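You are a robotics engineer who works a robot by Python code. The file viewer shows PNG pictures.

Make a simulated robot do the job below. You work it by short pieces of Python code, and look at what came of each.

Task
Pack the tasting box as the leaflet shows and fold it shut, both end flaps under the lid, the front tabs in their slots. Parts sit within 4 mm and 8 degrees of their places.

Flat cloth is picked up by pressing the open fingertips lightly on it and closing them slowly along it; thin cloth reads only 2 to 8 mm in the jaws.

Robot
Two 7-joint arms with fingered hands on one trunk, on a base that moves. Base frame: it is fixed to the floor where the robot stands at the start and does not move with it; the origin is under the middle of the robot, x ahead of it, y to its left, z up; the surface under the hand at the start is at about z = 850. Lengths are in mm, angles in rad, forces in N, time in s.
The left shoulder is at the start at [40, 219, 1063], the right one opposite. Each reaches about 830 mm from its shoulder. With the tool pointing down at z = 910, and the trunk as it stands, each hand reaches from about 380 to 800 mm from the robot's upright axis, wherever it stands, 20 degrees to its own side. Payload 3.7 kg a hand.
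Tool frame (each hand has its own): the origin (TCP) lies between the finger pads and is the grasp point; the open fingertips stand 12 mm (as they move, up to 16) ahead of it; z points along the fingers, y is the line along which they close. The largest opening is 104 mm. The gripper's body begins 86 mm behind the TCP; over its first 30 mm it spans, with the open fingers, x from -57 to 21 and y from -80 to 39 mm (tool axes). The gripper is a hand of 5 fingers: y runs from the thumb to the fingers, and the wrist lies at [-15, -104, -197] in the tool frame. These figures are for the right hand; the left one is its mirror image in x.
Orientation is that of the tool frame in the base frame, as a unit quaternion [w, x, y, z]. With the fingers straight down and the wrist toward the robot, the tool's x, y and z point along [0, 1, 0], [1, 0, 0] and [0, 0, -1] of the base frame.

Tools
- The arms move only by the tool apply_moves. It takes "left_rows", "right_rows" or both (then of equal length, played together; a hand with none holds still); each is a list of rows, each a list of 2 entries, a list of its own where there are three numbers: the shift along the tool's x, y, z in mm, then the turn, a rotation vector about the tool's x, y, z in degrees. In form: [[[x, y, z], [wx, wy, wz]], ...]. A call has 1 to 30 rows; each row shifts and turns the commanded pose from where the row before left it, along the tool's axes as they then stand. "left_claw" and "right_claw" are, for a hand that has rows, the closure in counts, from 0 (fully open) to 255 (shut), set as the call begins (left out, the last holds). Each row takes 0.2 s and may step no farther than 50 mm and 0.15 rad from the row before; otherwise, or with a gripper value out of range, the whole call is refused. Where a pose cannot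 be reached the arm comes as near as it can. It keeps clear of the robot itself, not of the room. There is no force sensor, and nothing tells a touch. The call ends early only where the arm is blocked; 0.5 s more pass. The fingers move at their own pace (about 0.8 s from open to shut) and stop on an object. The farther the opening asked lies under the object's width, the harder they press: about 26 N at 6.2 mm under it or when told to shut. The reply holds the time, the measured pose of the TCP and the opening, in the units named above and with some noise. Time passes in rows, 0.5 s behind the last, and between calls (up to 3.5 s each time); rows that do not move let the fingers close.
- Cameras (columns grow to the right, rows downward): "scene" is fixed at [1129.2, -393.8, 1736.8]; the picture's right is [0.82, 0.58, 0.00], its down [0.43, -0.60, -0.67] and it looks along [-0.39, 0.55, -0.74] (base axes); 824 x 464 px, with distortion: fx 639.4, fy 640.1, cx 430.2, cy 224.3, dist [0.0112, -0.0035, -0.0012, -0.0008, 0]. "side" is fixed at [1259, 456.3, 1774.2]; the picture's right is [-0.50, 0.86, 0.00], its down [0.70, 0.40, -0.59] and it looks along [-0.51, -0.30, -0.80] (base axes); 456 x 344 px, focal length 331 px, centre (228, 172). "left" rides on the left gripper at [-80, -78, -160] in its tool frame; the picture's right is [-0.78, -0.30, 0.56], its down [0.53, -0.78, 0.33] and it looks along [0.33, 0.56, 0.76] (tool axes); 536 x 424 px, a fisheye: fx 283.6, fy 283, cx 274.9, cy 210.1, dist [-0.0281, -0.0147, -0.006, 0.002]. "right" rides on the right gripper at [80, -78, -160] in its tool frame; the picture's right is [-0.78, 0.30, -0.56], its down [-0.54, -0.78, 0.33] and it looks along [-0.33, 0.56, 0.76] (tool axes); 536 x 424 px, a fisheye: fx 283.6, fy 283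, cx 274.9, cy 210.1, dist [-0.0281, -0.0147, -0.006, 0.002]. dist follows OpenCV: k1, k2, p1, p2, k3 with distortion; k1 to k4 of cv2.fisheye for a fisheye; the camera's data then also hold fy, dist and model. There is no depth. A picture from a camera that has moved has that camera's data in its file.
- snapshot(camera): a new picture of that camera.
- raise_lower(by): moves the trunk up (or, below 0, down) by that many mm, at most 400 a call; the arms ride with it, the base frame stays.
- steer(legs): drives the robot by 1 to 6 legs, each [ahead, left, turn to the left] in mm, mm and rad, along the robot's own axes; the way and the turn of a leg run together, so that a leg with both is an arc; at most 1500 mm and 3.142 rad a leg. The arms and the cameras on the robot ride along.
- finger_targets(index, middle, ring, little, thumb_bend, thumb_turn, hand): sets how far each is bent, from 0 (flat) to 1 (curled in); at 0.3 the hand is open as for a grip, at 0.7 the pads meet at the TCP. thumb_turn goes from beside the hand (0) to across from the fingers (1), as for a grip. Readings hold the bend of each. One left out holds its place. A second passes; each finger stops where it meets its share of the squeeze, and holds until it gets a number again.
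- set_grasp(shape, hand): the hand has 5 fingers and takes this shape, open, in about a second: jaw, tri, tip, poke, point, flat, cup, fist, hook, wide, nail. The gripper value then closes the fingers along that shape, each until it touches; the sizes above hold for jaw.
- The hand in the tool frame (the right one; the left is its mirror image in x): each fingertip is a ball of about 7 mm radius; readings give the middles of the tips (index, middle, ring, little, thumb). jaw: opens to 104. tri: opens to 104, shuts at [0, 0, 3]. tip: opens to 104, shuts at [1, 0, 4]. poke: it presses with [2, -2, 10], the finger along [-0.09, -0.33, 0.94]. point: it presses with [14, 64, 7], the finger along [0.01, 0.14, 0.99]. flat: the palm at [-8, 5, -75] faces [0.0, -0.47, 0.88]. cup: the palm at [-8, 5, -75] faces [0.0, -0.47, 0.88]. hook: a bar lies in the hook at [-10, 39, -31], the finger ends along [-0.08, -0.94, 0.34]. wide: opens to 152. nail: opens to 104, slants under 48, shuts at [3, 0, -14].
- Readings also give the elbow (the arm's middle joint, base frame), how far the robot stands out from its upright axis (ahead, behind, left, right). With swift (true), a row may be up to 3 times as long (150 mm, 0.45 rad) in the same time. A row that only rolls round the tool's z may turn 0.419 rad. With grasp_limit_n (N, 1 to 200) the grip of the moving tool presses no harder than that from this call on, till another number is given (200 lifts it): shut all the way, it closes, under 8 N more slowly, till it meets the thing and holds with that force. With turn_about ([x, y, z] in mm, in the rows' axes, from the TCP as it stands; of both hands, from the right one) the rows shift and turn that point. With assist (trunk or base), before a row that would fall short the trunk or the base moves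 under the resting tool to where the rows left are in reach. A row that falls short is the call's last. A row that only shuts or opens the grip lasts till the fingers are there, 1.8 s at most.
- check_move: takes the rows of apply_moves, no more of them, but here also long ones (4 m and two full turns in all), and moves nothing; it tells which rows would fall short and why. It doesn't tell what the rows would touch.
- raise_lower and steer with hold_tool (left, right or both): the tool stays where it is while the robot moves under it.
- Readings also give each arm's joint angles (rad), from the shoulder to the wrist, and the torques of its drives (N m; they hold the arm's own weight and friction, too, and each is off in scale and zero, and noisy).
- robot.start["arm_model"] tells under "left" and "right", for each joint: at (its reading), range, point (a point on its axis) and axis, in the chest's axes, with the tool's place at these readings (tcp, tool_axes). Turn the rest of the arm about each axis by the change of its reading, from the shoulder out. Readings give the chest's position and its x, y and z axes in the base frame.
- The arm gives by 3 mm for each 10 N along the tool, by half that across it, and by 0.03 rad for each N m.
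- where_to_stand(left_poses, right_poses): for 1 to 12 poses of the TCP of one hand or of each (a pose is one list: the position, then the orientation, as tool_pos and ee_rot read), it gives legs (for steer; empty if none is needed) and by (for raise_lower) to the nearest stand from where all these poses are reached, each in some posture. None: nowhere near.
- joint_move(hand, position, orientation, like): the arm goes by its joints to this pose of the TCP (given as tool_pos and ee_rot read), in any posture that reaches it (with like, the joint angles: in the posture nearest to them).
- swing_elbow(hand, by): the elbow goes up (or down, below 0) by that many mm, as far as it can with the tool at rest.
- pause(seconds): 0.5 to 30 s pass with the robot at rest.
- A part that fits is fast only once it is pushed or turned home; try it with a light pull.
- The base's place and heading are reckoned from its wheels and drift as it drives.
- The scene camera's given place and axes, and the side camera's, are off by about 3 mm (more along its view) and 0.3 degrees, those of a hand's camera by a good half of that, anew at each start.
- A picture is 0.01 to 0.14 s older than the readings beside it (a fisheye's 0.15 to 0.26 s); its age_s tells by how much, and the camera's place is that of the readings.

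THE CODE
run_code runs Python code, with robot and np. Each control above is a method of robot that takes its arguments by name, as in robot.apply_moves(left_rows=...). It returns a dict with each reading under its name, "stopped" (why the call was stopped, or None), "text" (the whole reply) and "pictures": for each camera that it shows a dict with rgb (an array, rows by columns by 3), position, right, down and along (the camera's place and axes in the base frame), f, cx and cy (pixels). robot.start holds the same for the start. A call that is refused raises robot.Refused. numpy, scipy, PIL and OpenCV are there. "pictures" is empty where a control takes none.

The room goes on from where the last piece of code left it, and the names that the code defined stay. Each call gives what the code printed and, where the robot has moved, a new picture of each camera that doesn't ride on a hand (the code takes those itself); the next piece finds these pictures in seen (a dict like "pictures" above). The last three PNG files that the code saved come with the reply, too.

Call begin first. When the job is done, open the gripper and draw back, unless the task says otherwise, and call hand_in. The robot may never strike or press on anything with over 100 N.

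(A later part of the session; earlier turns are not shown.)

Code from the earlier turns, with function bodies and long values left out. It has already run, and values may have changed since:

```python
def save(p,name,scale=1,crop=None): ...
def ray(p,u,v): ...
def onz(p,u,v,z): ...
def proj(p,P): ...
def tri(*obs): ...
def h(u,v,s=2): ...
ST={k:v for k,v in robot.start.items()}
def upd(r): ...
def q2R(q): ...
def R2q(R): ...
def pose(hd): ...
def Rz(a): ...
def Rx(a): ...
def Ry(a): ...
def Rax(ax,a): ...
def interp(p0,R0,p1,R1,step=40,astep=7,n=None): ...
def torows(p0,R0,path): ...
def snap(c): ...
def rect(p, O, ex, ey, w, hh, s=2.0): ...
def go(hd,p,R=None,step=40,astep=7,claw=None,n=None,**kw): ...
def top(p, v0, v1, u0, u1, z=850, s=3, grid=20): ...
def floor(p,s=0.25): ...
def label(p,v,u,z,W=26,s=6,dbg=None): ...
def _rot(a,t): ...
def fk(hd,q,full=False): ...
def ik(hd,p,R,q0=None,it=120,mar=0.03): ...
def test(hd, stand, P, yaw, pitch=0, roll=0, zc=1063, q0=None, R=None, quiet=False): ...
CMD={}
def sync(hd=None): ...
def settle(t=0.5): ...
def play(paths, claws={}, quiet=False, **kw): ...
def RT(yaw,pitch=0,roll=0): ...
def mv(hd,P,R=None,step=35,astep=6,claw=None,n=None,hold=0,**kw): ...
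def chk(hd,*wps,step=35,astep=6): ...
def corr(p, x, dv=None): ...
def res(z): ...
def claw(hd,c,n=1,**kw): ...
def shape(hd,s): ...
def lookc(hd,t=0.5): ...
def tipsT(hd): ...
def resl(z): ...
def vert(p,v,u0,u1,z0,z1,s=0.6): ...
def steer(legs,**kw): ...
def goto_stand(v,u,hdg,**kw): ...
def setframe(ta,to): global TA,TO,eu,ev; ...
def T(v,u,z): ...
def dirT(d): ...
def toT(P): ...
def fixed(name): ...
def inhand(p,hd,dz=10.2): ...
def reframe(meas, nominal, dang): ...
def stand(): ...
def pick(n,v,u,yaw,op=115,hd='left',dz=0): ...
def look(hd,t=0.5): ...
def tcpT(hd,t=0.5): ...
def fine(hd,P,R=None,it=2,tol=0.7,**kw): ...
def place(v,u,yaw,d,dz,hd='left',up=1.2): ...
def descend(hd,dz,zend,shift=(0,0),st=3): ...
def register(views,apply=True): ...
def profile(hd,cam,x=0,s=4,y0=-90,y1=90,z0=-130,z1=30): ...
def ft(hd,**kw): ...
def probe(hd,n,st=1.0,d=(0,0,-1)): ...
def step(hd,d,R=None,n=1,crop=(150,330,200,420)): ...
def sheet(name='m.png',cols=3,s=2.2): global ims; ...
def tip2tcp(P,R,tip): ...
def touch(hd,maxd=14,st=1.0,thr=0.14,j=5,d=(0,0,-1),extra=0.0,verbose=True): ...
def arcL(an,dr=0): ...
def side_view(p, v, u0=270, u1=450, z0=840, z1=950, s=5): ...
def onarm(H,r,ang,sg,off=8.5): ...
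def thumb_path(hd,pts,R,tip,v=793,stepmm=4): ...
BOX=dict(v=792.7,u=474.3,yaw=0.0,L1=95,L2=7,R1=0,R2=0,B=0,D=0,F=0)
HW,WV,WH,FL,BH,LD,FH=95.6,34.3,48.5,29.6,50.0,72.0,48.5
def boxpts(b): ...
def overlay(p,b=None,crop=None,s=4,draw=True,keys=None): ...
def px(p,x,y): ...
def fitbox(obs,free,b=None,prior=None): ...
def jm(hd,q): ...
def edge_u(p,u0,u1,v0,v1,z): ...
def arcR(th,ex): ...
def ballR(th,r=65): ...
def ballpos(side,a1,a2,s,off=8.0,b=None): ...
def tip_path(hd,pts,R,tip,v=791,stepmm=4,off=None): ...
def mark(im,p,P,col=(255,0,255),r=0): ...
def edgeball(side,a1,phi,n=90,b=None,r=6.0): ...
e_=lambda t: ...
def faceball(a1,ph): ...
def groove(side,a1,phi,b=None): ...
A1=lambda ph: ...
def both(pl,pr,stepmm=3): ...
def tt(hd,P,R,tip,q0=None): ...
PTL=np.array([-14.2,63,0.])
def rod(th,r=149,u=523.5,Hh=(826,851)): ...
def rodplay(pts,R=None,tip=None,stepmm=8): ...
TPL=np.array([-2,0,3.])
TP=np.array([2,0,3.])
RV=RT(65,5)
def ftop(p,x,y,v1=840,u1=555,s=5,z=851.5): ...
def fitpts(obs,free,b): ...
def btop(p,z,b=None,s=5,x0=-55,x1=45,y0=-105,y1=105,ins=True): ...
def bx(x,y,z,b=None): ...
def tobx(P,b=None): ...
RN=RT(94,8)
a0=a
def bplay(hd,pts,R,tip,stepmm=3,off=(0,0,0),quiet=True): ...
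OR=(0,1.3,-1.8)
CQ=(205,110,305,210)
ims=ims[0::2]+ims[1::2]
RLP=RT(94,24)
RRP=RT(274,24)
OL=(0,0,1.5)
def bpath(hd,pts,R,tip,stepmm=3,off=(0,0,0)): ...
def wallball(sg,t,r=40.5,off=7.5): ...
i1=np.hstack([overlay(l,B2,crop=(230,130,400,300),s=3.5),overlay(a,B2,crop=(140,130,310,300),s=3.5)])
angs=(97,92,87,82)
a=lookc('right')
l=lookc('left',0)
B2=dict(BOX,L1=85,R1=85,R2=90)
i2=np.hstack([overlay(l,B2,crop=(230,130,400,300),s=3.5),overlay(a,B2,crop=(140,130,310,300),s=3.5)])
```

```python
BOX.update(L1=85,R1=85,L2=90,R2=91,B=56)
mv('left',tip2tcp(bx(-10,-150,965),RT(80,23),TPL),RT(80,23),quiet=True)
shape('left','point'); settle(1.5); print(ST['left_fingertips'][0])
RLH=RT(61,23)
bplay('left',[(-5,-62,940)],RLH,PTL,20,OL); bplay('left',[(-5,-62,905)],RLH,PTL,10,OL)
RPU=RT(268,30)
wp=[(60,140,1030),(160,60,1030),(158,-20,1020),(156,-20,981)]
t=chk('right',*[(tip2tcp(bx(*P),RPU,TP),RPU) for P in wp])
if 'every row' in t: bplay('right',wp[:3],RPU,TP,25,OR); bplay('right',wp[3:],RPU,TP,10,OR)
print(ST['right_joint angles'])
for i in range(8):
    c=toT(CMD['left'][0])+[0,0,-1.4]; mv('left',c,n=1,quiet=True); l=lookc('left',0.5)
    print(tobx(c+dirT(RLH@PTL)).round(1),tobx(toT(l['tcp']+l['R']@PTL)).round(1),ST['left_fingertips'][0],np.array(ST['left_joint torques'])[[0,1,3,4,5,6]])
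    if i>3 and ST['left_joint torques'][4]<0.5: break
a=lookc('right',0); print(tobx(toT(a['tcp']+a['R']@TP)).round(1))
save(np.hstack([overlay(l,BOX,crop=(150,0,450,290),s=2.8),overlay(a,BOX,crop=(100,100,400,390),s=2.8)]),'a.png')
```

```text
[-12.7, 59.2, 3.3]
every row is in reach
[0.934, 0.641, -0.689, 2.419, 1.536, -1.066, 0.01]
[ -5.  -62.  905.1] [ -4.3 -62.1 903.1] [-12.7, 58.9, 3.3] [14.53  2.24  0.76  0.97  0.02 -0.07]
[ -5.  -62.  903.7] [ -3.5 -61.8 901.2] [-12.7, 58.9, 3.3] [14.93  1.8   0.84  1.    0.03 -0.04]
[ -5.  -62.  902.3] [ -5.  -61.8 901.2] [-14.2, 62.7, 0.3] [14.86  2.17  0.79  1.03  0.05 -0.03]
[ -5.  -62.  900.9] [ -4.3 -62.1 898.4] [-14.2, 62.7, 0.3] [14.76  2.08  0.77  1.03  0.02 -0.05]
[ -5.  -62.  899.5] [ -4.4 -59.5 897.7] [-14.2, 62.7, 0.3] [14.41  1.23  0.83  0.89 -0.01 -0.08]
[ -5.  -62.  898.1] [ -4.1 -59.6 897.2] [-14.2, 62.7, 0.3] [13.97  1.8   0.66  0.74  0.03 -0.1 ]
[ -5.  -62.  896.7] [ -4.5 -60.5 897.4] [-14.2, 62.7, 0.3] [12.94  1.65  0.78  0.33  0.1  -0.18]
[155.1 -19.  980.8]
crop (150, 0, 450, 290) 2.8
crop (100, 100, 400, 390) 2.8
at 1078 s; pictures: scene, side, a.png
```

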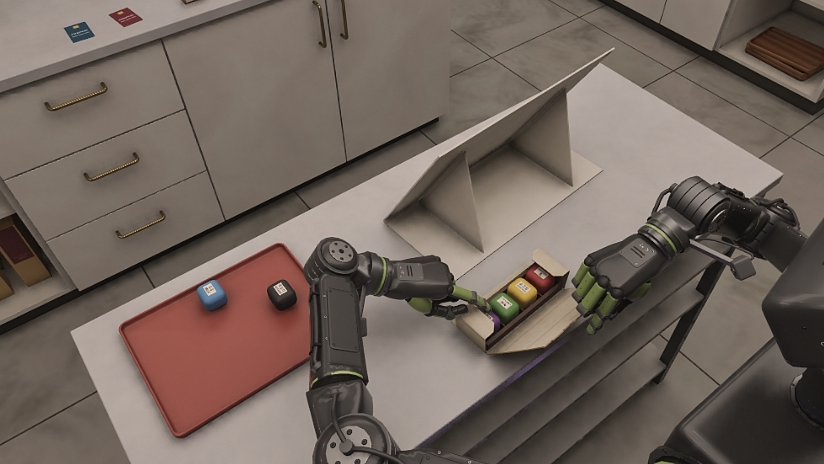

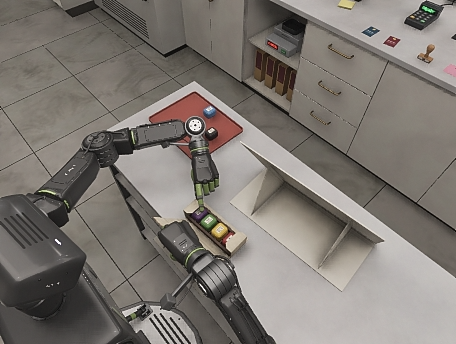

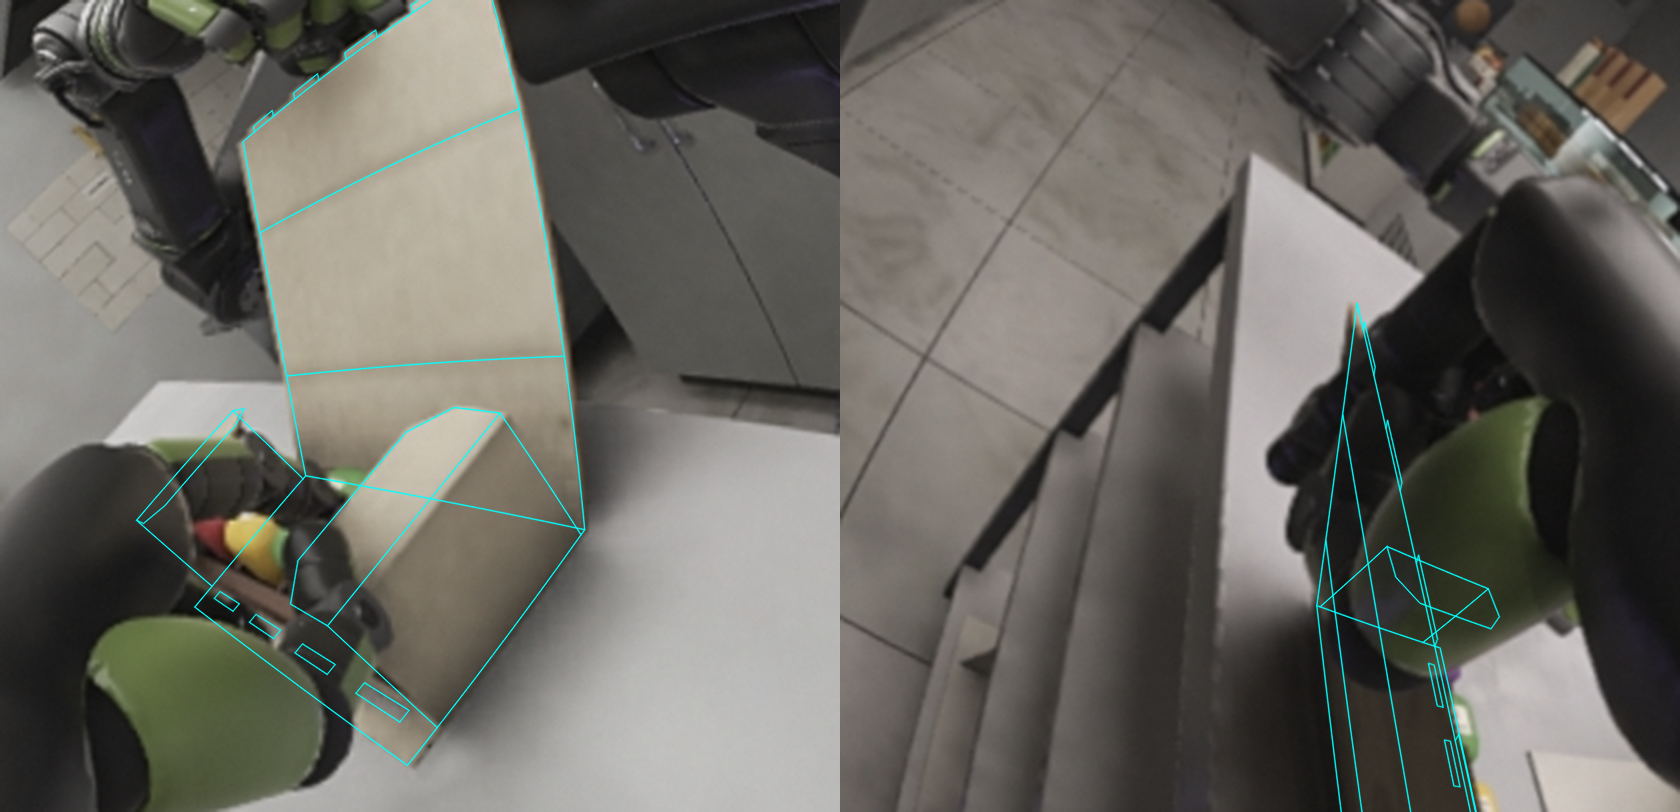

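```python
c=toT(CMD['left'][0])+[0,0,-0.8]; mv('left',c,n=1,quiet=True)
def chain(B,D,F):
    H=np.array([36.3,851.]); p1=H+BH*e_(B); p2=p1+LD*e_(B+D); return p1,p2,p2+51.5*e_(B+D+F)
def pushball(B,D,F,sp=14,y=-20):
    E=chain(B,D,F)[2]; ps=B+D+F
    q=E+np.array([7.8,-sp]) if ps<=90 else E-sp*e_(ps)+7.5*e_(ps-90)
    return (q[0],y,q[1])
ims=[]
for cfg in [[(56+4*i,2.2*i,0.7*i) for i in range(0,6)],[(80,13,4),(84,15.5,5),(88,18,6),(91,20,6.5)],[(91.5,24,7.5),(91.5,28,9)]]:
    bplay('right',[pushball(*c) for c in cfg],RPU,TP,7,OR); l=lookc('left'); a=lookc('right',0)
    print(np.round(pushball(*cfg[-1]),1),tobx(toT(a['tcp']+a['R']@TP)).round(1),np.array(ST['left_joint torques'])[[0,4]])
    B2=dict(BOX,B=cfg[-1][0],D=cfg[-1][1],F=cfg[-1][2]); ims.append(overlay(l,B2,crop=(110,0,400,290),s=1.9))
sheet(cols=3,s=1); save(overlay(a,B2,crop=(100,130,400,420),s=2.8),'a.png')
```

```text
[  59.3  -20.  1009. ] [  58.5  -21.3 1007.4] [11.63 -0.25]
crop (110, 0, 400, 290) 1.9
[  -1.   -20.  1004.9] [  -1.6  -20.9 1001.2] [11.87 -0.16]
crop (110, 0, 400, 290) 1.9
[-17.9 -20.  997.7] [-18.  -20.9 995.3] [11.86 -0.11]
crop (110, 0, 400, 290) 1.9
crop (100, 130, 400, 420) 2.8
at 1089 s; pictures: scene, side, m.png, a.png
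```

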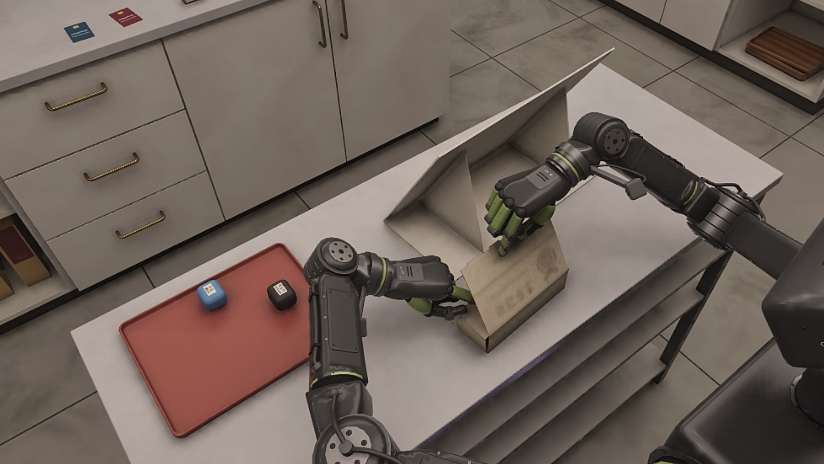

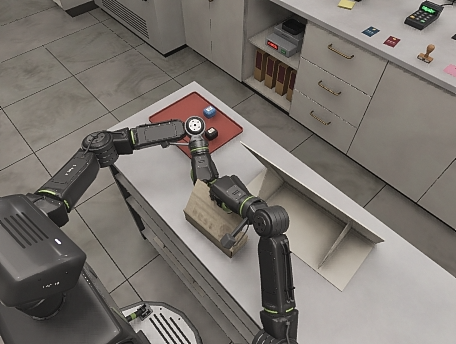

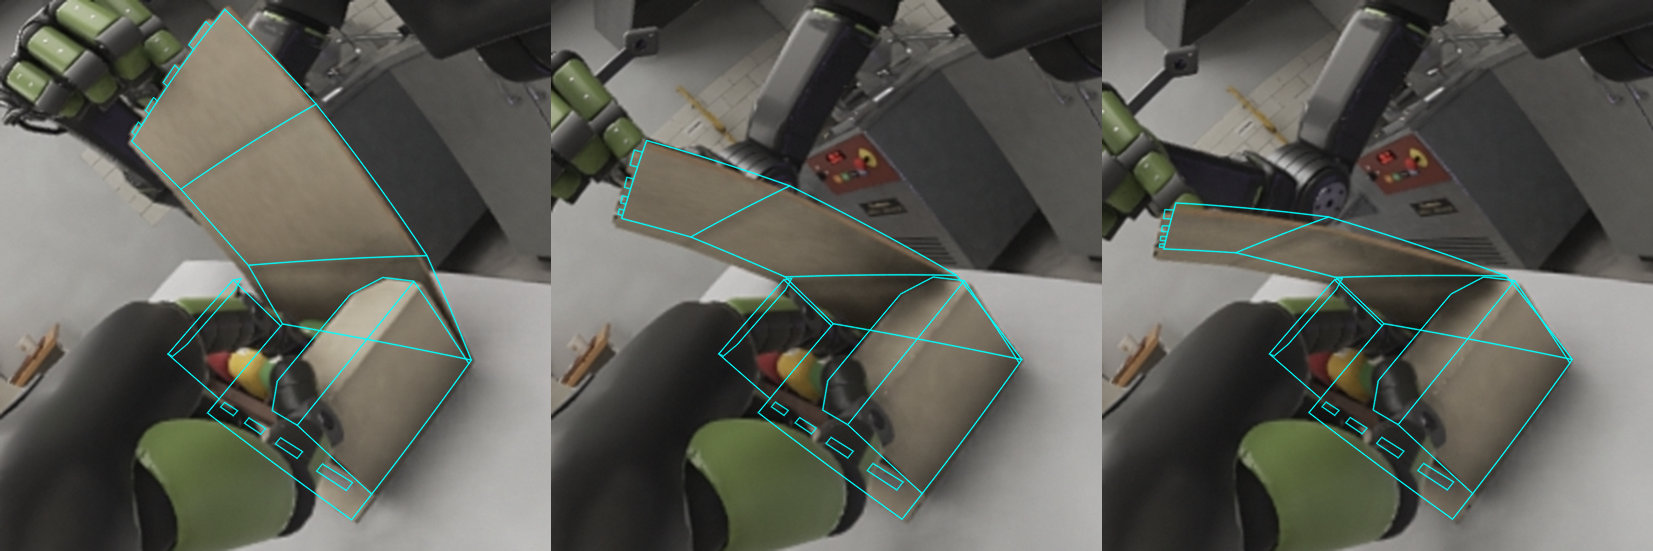

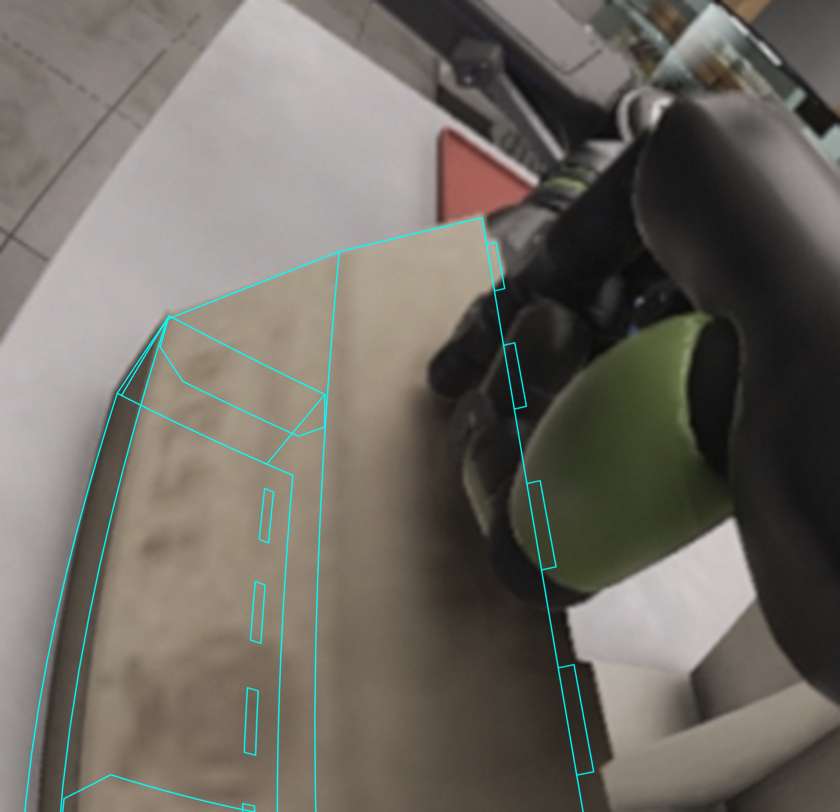

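```python
ims=[]
for cfg,sp in [([(91.5,31,9.5),(91.5,34,10)],15.5),([(91.5,36.5,10),(91.5,39,10)],17)]:
    bplay('right',[pushball(*c,sp=sp) for c in cfg],RPU,TP,5,OR); l=lookc('left'); a=lookc('right',0)
    print(np.round(pushball(*cfg[-1]),1),tobx(toT(a['tcp']+a['R']@TP)).round(1),np.array(ST['left_joint torques'])[[0,4]])
    B2=dict(BOX,B=cfg[-1][0],D=cfg[-1][1],F=cfg[-1][2]); ims.append(overlay(l,B2,crop=(110,60,400,290),s=2.7))
sheet(cols=2,s=1); save(overlay(a,B2,crop=(100,130,400,420),s=2.8),'a.png')
```

```text
[-28.3 -20.  991.2] [-28.1 -20.7 987.2] [12.   -0.16]
crop (110, 60, 400, 290) 2.7
[-35.9 -20.  985.4] [-33.9 -23.3 981.1] [12.14 -0.12]
crop (110, 60, 400, 290) 2.7
crop (100, 130, 400, 420) 2.8
at 1092 s; pictures: scene, side, m.png, a.png
```

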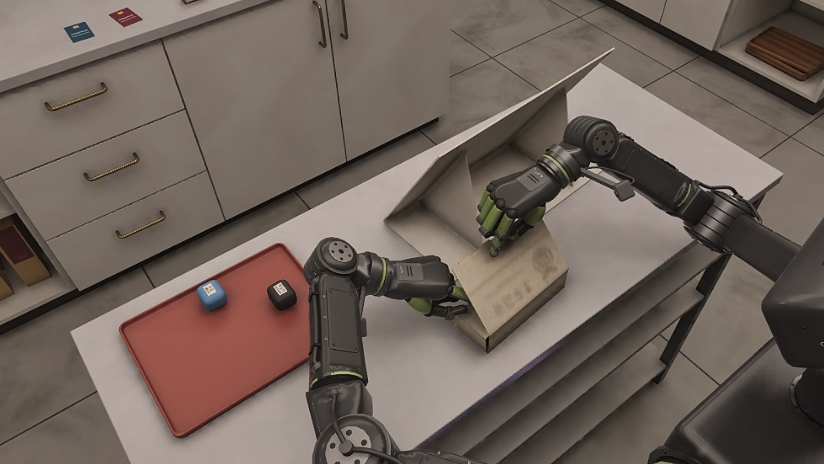

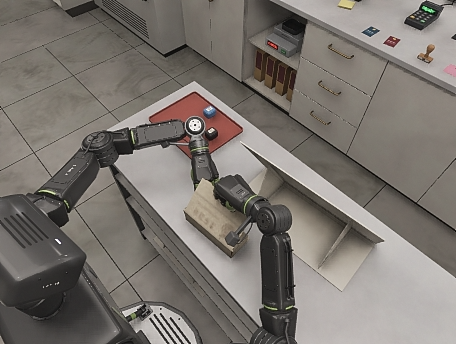

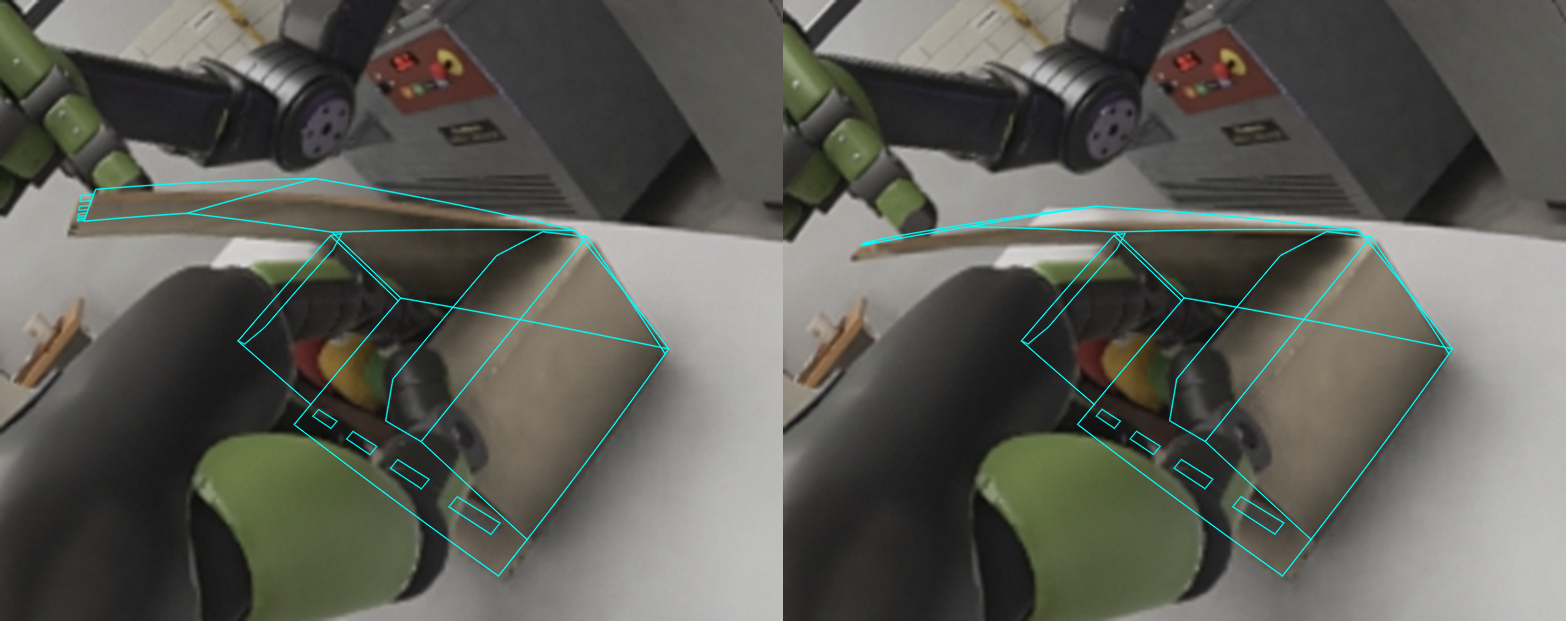

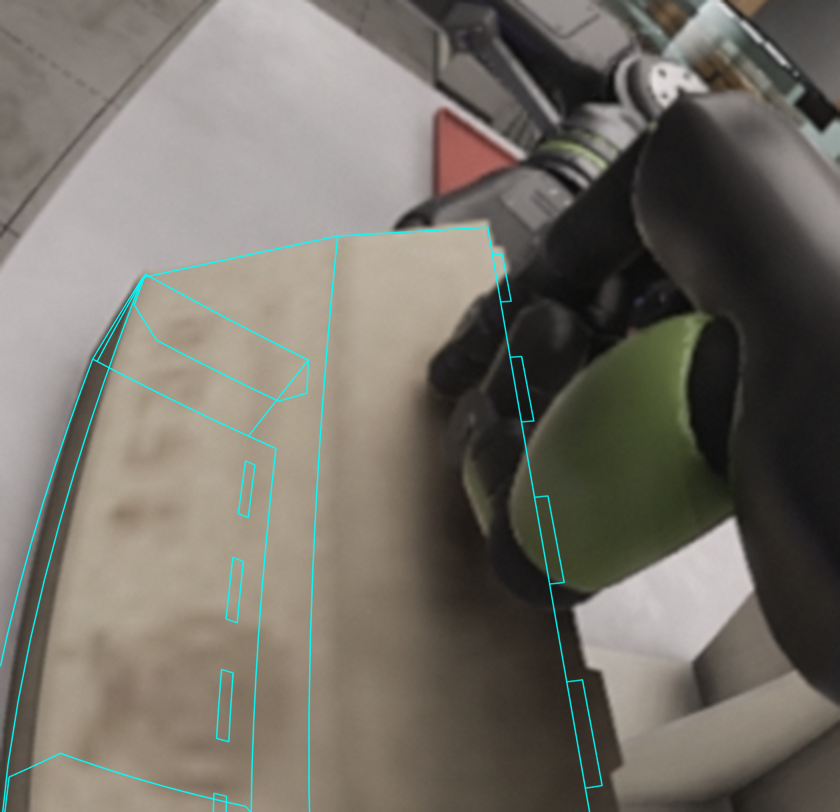

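```python
ims=[]; c0=toT(CMD['left'][0])
for d in [(-0.5,0,2.0),(-3,-0.5,5)]:
    mv('left',c0+d,step=1.5,quiet=True); l=lookc('left'); a=lookc('right',0); print(np.array(ST['left_joint torques'])[[0,4]])
    ims.append(overlay(l,B2,crop=(110,60,400,290),s=2.7))
sheet(cols=2,s=1); save(overlay(a,B2,crop=(100,130,400,420),s=2.8),'a.png')
```

```text
[12.84  0.14]
crop (110, 60, 400, 290) 2.7
[14.02  1.01]
crop (110, 60, 400, 290) 2.7
crop (100, 130, 400, 420) 2.8
at 1095 s; pictures: scene, side, m.png, a.png
```

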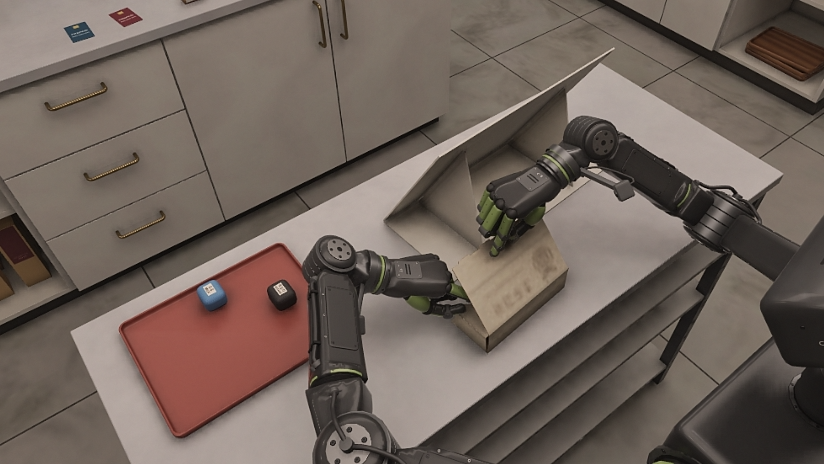

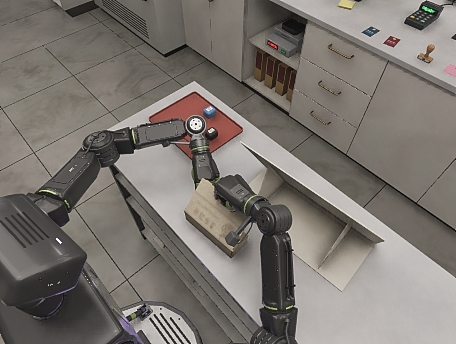

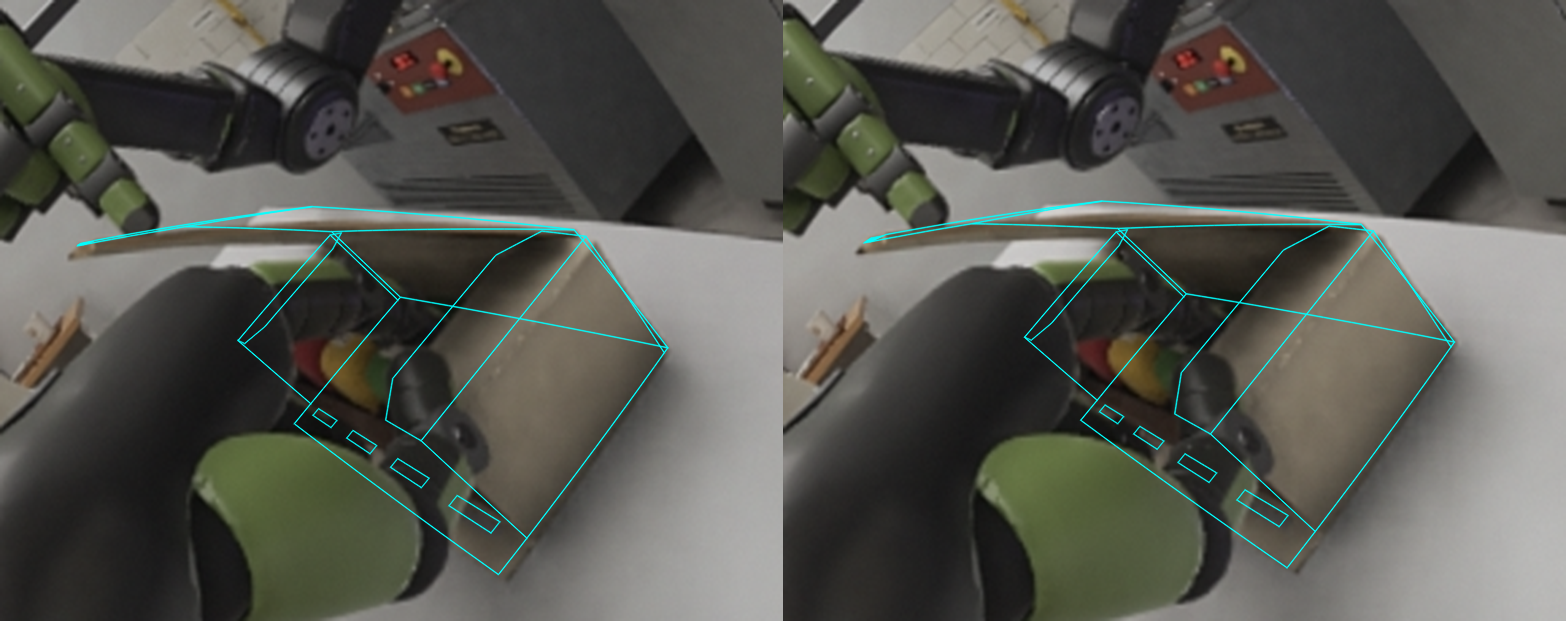

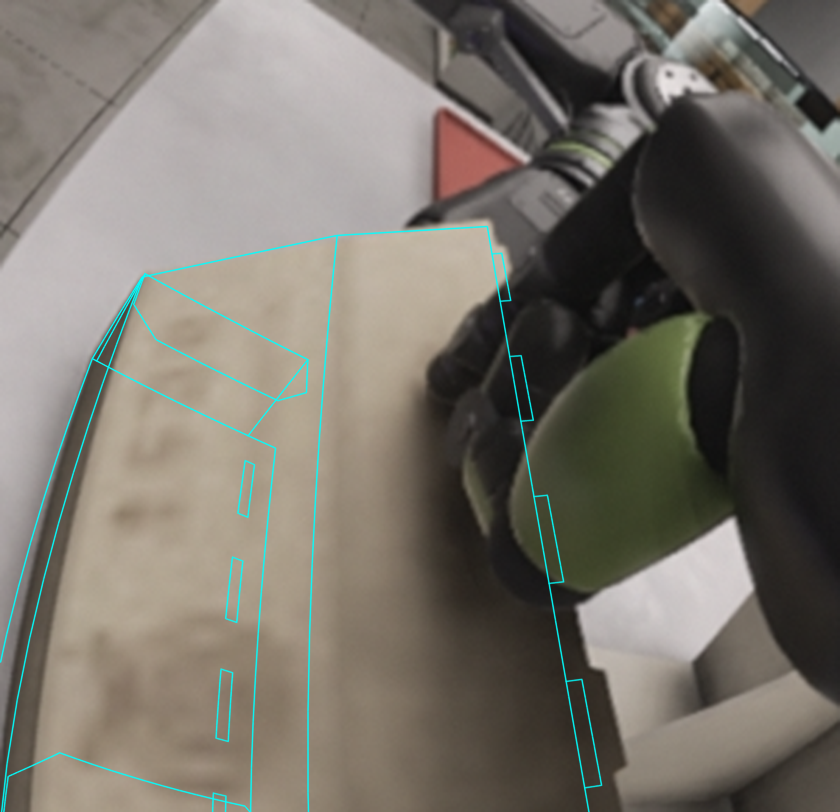

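```python
pa=[]; p0,R0=CMD['left']
for d in [(-10,-1.5,10),(-19,-5,16),(-26,-15,20),(-34,-40,22),(-40,-90,24)]:
    p1=T(*(c0+d)); pa+=interp(p0,R0,p1,R0,6 if d[1]>-20 else 15,4); p0=p1
play({'left':pa})
shape('left','poke'); claw('left',255,n=2)
RV=RT(80,35)
t=chk('left',((735,295,900),RV))
if 'every row' in t: mv('left',(735,295,900),RV)
l=lookc('left'); a=lookc('right',0); print(toT(l['position']))
save(overlay(l,B2,s=3.5),'a.png')
```

```text
left T [702.6 251.2 894.2] err [ 0.  -0.3 -1.1] aerr [0.1 0.1 0.1] w 96.1
every row is in reach
left T [735.3 295.1 898.5] err [ 0.3  0.1 -1.5] aerr [ 0.   0.2 -0. ] w 0.0
[787.38 127.29 983.74]
crop (192, 119, 397, 274) 3.5
at 1102 s; pictures: scene, side, a.png
```

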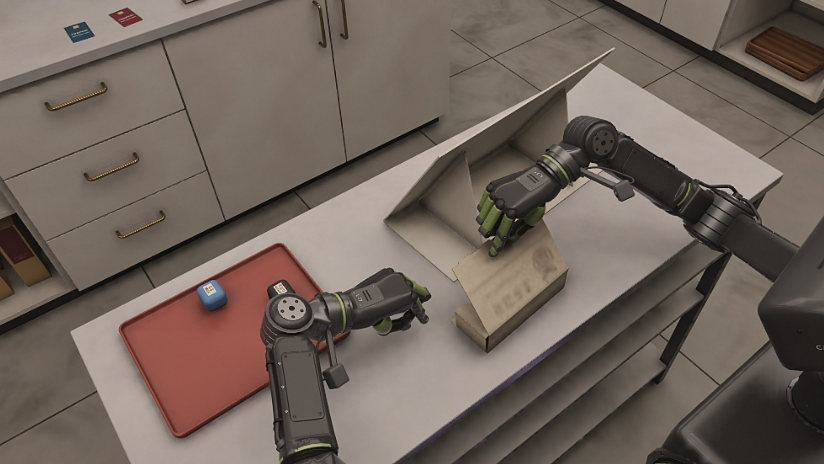

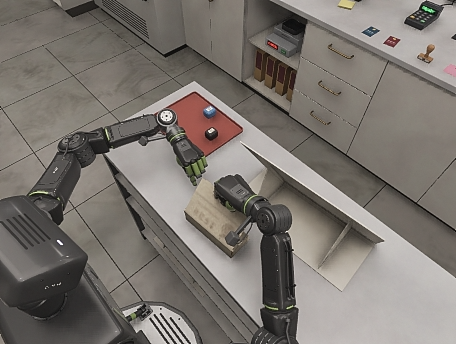

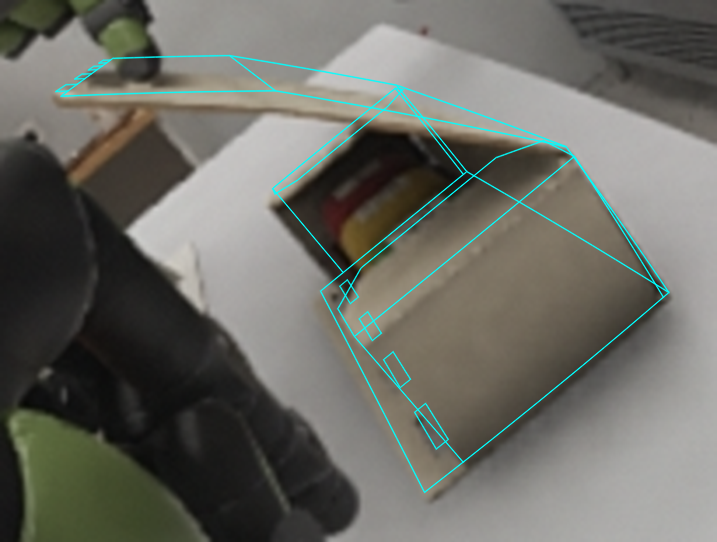

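```python
obs=[(l,'fL',430,501),(l,'bL',668,299),(l,'L0f',467,468),(l,'R1f',271,205),(l,'L1b',579,160),(l,'fR',315,303)]
BOX.update({k:v for k,v in fitbox(obs,['v','u','yaw'],B2).items() if k in('v','u','yaw')})
print(tobx(toT(CMD['right'][0])+dirT(RPU@TP)-np.array(OR)).round(1))
ims=[]
for cfg in [[(91,45,9,18.5),(91,50,9,19.3),(90.5,55,9,20),(90.5,60,9,20.7)],[(90,65,9,21.5),(90,70,9,22.2),(90,75,9,23),(90,80,9,23.6)],[(90,83,9,24),(90,86,9,24.3)]]:
    bplay('right',[pushball(*c) for c in cfg],RPU,TP,6,(0,1.3,0)); l=lookc('left'); a=lookc('right',0)
    print(np.round(pushball(*cfg[-1]),1),tobx(toT(a['tcp']+a['R']@TP)).round(1))
    B2=dict(BOX,B=cfg[-1][0],D=cfg[-1][1],F=cfg[-1][2]); ims.append(overlay(l,B2,crop=(190,130,400,290),s=2.6))
sheet(cols=3,s=1); save(overlay(a,B2,crop=(100,130,400,420),s=2.8),'a.png')
```

```text
{'v': 781.6, 'u': 443.3, 'yaw': 5.2, 'L1': 85, 'L2': 90, 'R1': 85, 'R2': 91, 'B': 91.5, 'D': 39, 'F': 10} res [-0.7  0.3  1.3 -0.7 -0.1  0.8 -2.  -2.1 -0.3 -0.3 -0.6 -0.6]
[-31.3 -15.2 983.5]
[-53.  -20.  954.3] [-55.  -20.5 954.2]
crop (190, 130, 400, 290) 2.6
[-62.4 -20.  921.5] [-65.9 -19.6 922. ]
crop (190, 130, 400, 290) 2.6
[-63.3 -20.  911.1] [-67.1 -19.8 909.4]
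crop (190, 130, 400, 290) 2.6
crop (100, 130, 400, 420) 2.8
at 1108 s; pictures: scene, side, m.png, a.png
```

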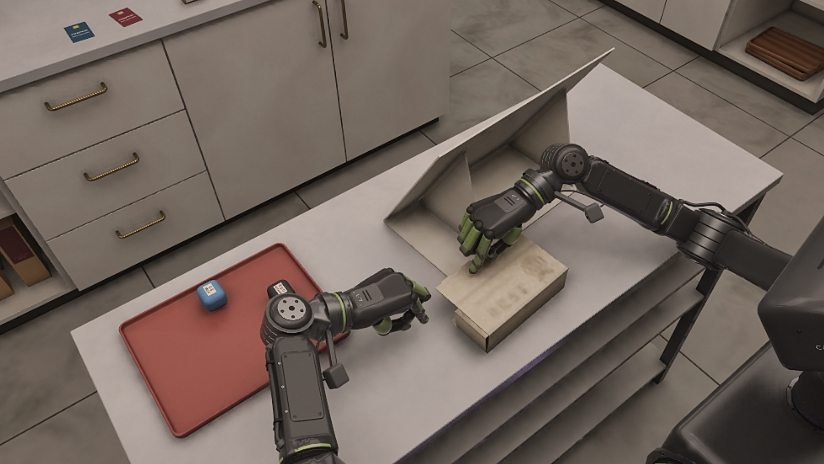

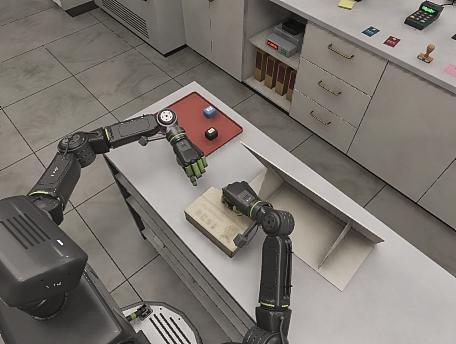

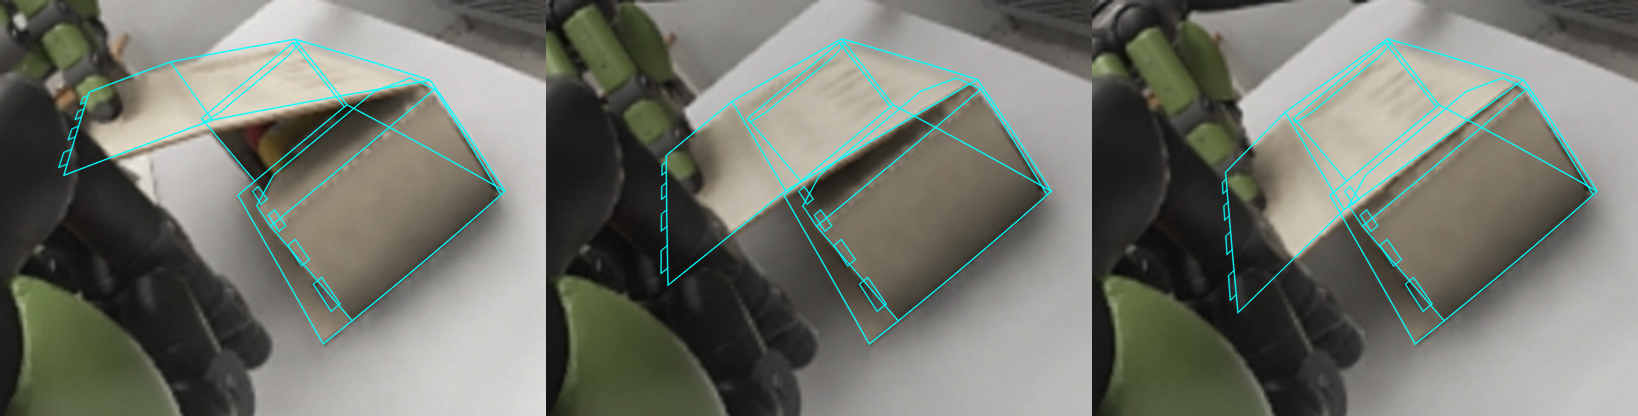

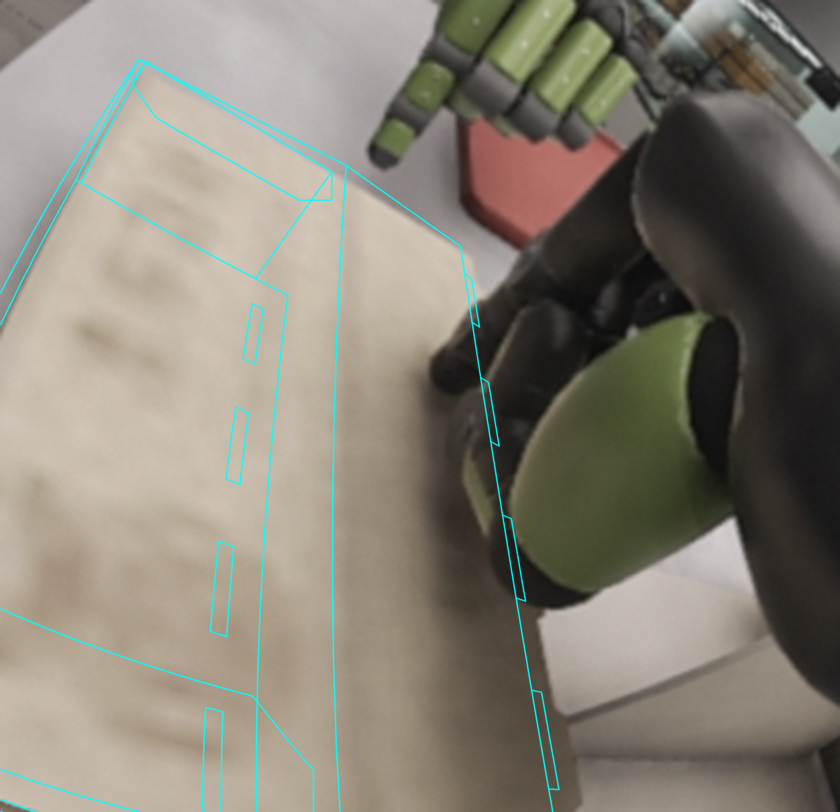

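```python
bplay('right',[pushball(58+32*t,56+30*t,1+8*t,16+8*t) for t in np.linspace(0.93,-0.15,14)],RPU,TP,9,(0,1.3,0))
P0=np.array(pushball(58-4.8,56-4.5,0,15)); print(P0)
bplay('right',[P0+[12,10,10],P0+[15,120,30]],RPU,TP,20,(0,1.3,0))
RV2=RT(292,10)
t=chk('right',((800,620,1000),RT(280,20)),((728,560,925),RV2))
if 'every row' in t: mv('right',(800,640,1000),RT(280,20),quiet=True); mv('right',(735,610,935),RV2,quiet=True); mv('right',(722,560,915),RV2)
mv('left',(722,330,915),RT(68,14))
l=lookc('left'); a=lookc('right',0); print(toT(l['position']),toT(a['position']))
B2=dict(BOX,B=58,D=56,F=0)
save(np.hstack([overlay(l,B2,s=3,crop=(190,60,450,330)),overlay(a,B2,s=3,crop=(100,60,360,330))]),'a.png')
```

```text
[ 45.97 -20.   997.89]
every row is in reach
right T [720.9 558.4 914.8] err [-1.1 -1.6 -0.2] aerr [ 0.  -0.4  0.1] w 0.1
left T [722.7 330.5 913.1] err [ 0.7  0.5 -1.9] aerr [-0.   0.3 -0.1] w 0.0
[ 755.99  196.65 1047.93] [ 755.2   684.18 1058.74]
crop (190, 60, 450, 330) 3
crop (100, 60, 360, 330) 3
at 1122 s; pictures: scene, side, a.png
```

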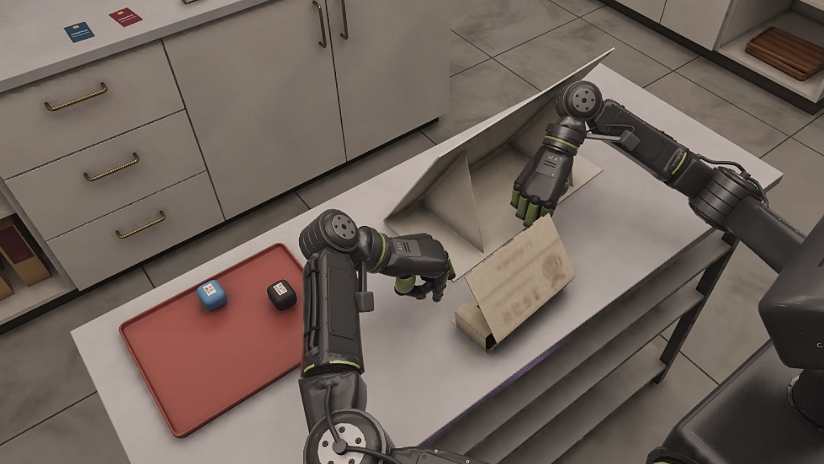

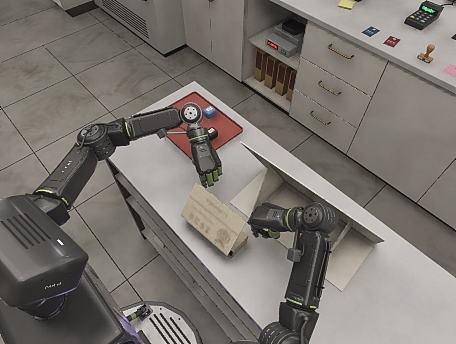

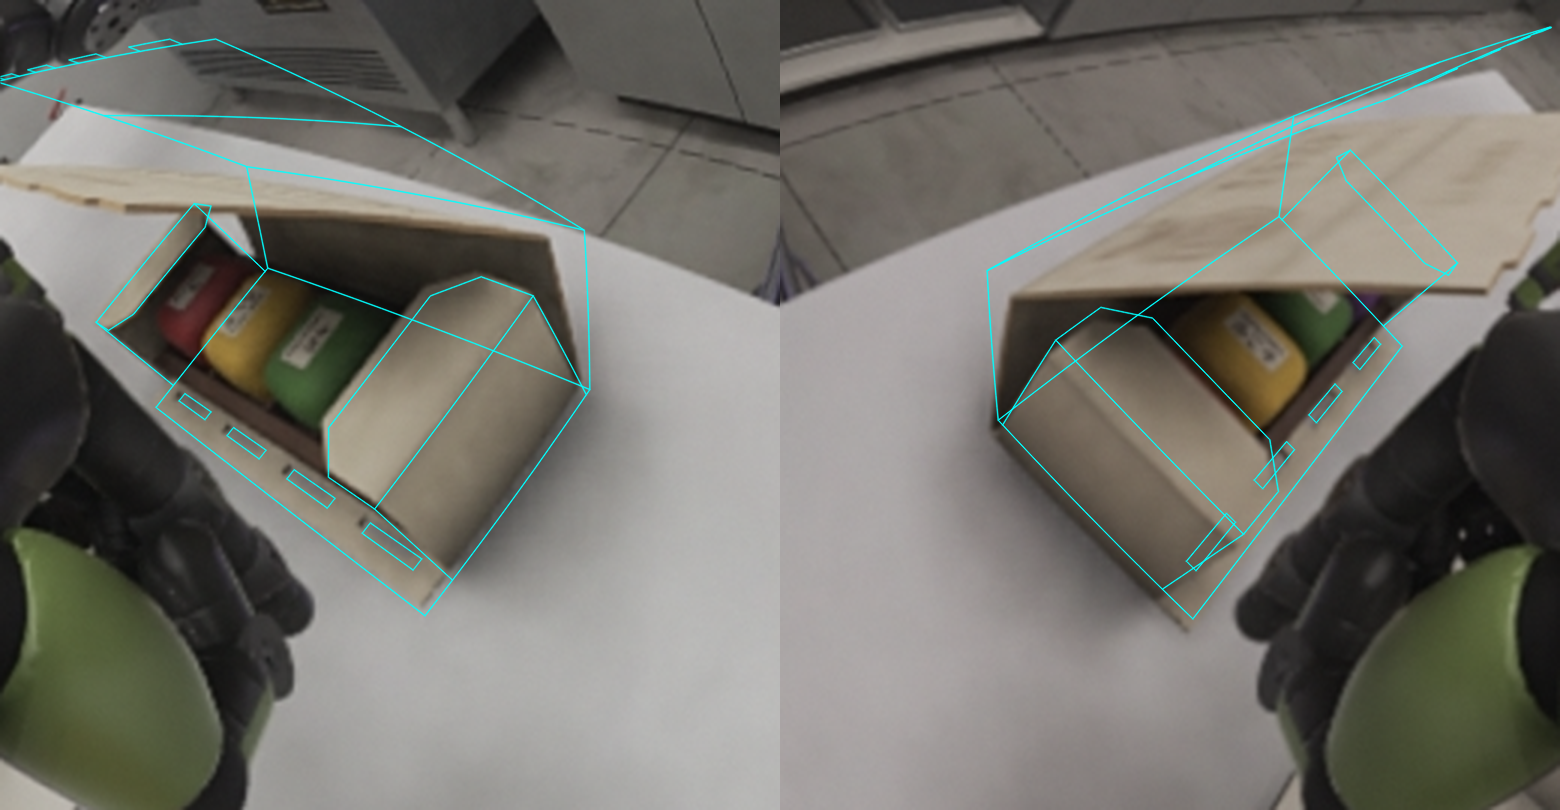

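```python
obs=[(l,'fL',422,607),(l,'bL',582,385),(l,'L0f',446,571),(l,'L1f',378,503),(l,'L1b',533,294),(l,'R1f',97,324),(l,'fR',158,402),(l,'BL',549,238),(l,'FL',126,208),(l,'s00',0,0),
     (a,'fR',1188-780,632),(a,'bR',993-780,430),(a,'R1f',1238-780,548),(a,'R1b',1050-780,352),(a,'BR',1013-780,296),(a,'FR',1486-780,290),(a,'R0f',1158-780,600)]
obs=[o for o in obs if o[1]!='s00']
B2=fitbox(obs,['v','u','yaw','L1','R1','B','D'],dict(BOX,B=66,D=66,F=0)); BOX.update(B2)
save(np.vstack([btop(l,867,s=6),btop(a,867,s=6)]),'a.png'); save(np.vstack([btop(l,851.5,s=6,x1=-10,ins=False),btop(a,851.5,s=6,x1=-10,ins=False)]),'b.png')
for i,y in enumerate((-22.3,22.3,67)):
    P=bx(0,y,0)
    try: r=label(l,P[0],P[1],889); print(i,tobx(r[0]).round(1),np.round(r[1:],1))
    except: print('x')
```

```text
{'v': 781.2, 'u': 447.0, 'yaw': 5.9, 'L1': 81.3, 'L2': 90, 'R1': 84.5, 'R2': 91, 'B': 71.5, 'D': 57.0, 'F': 0} res [-0.6 -0.  -0.3 -1.   0.4  0.1 -0.1  0.7 -0.  -0.7 -1.9 -0.5 -2.2  1.6 -0.4  0.3 -0.2  0.3  0.7 -1.4 -0.5 -0.2  0.6 -0.7 -0.9 -0.3 -0.6  0.  -0.1 -0.3  0.4
 -0.6]
0 [ -1.2 -23.8 889. ] [ 5.7 17.6 16.3]
1 [ -6.3  21.6 889. ] [11.3 23.9 19.4]
2 [ -4.2  65.  889. ] [-86.7  16.   11.1]
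at 1122 s; pictures: a.png, b.png
```

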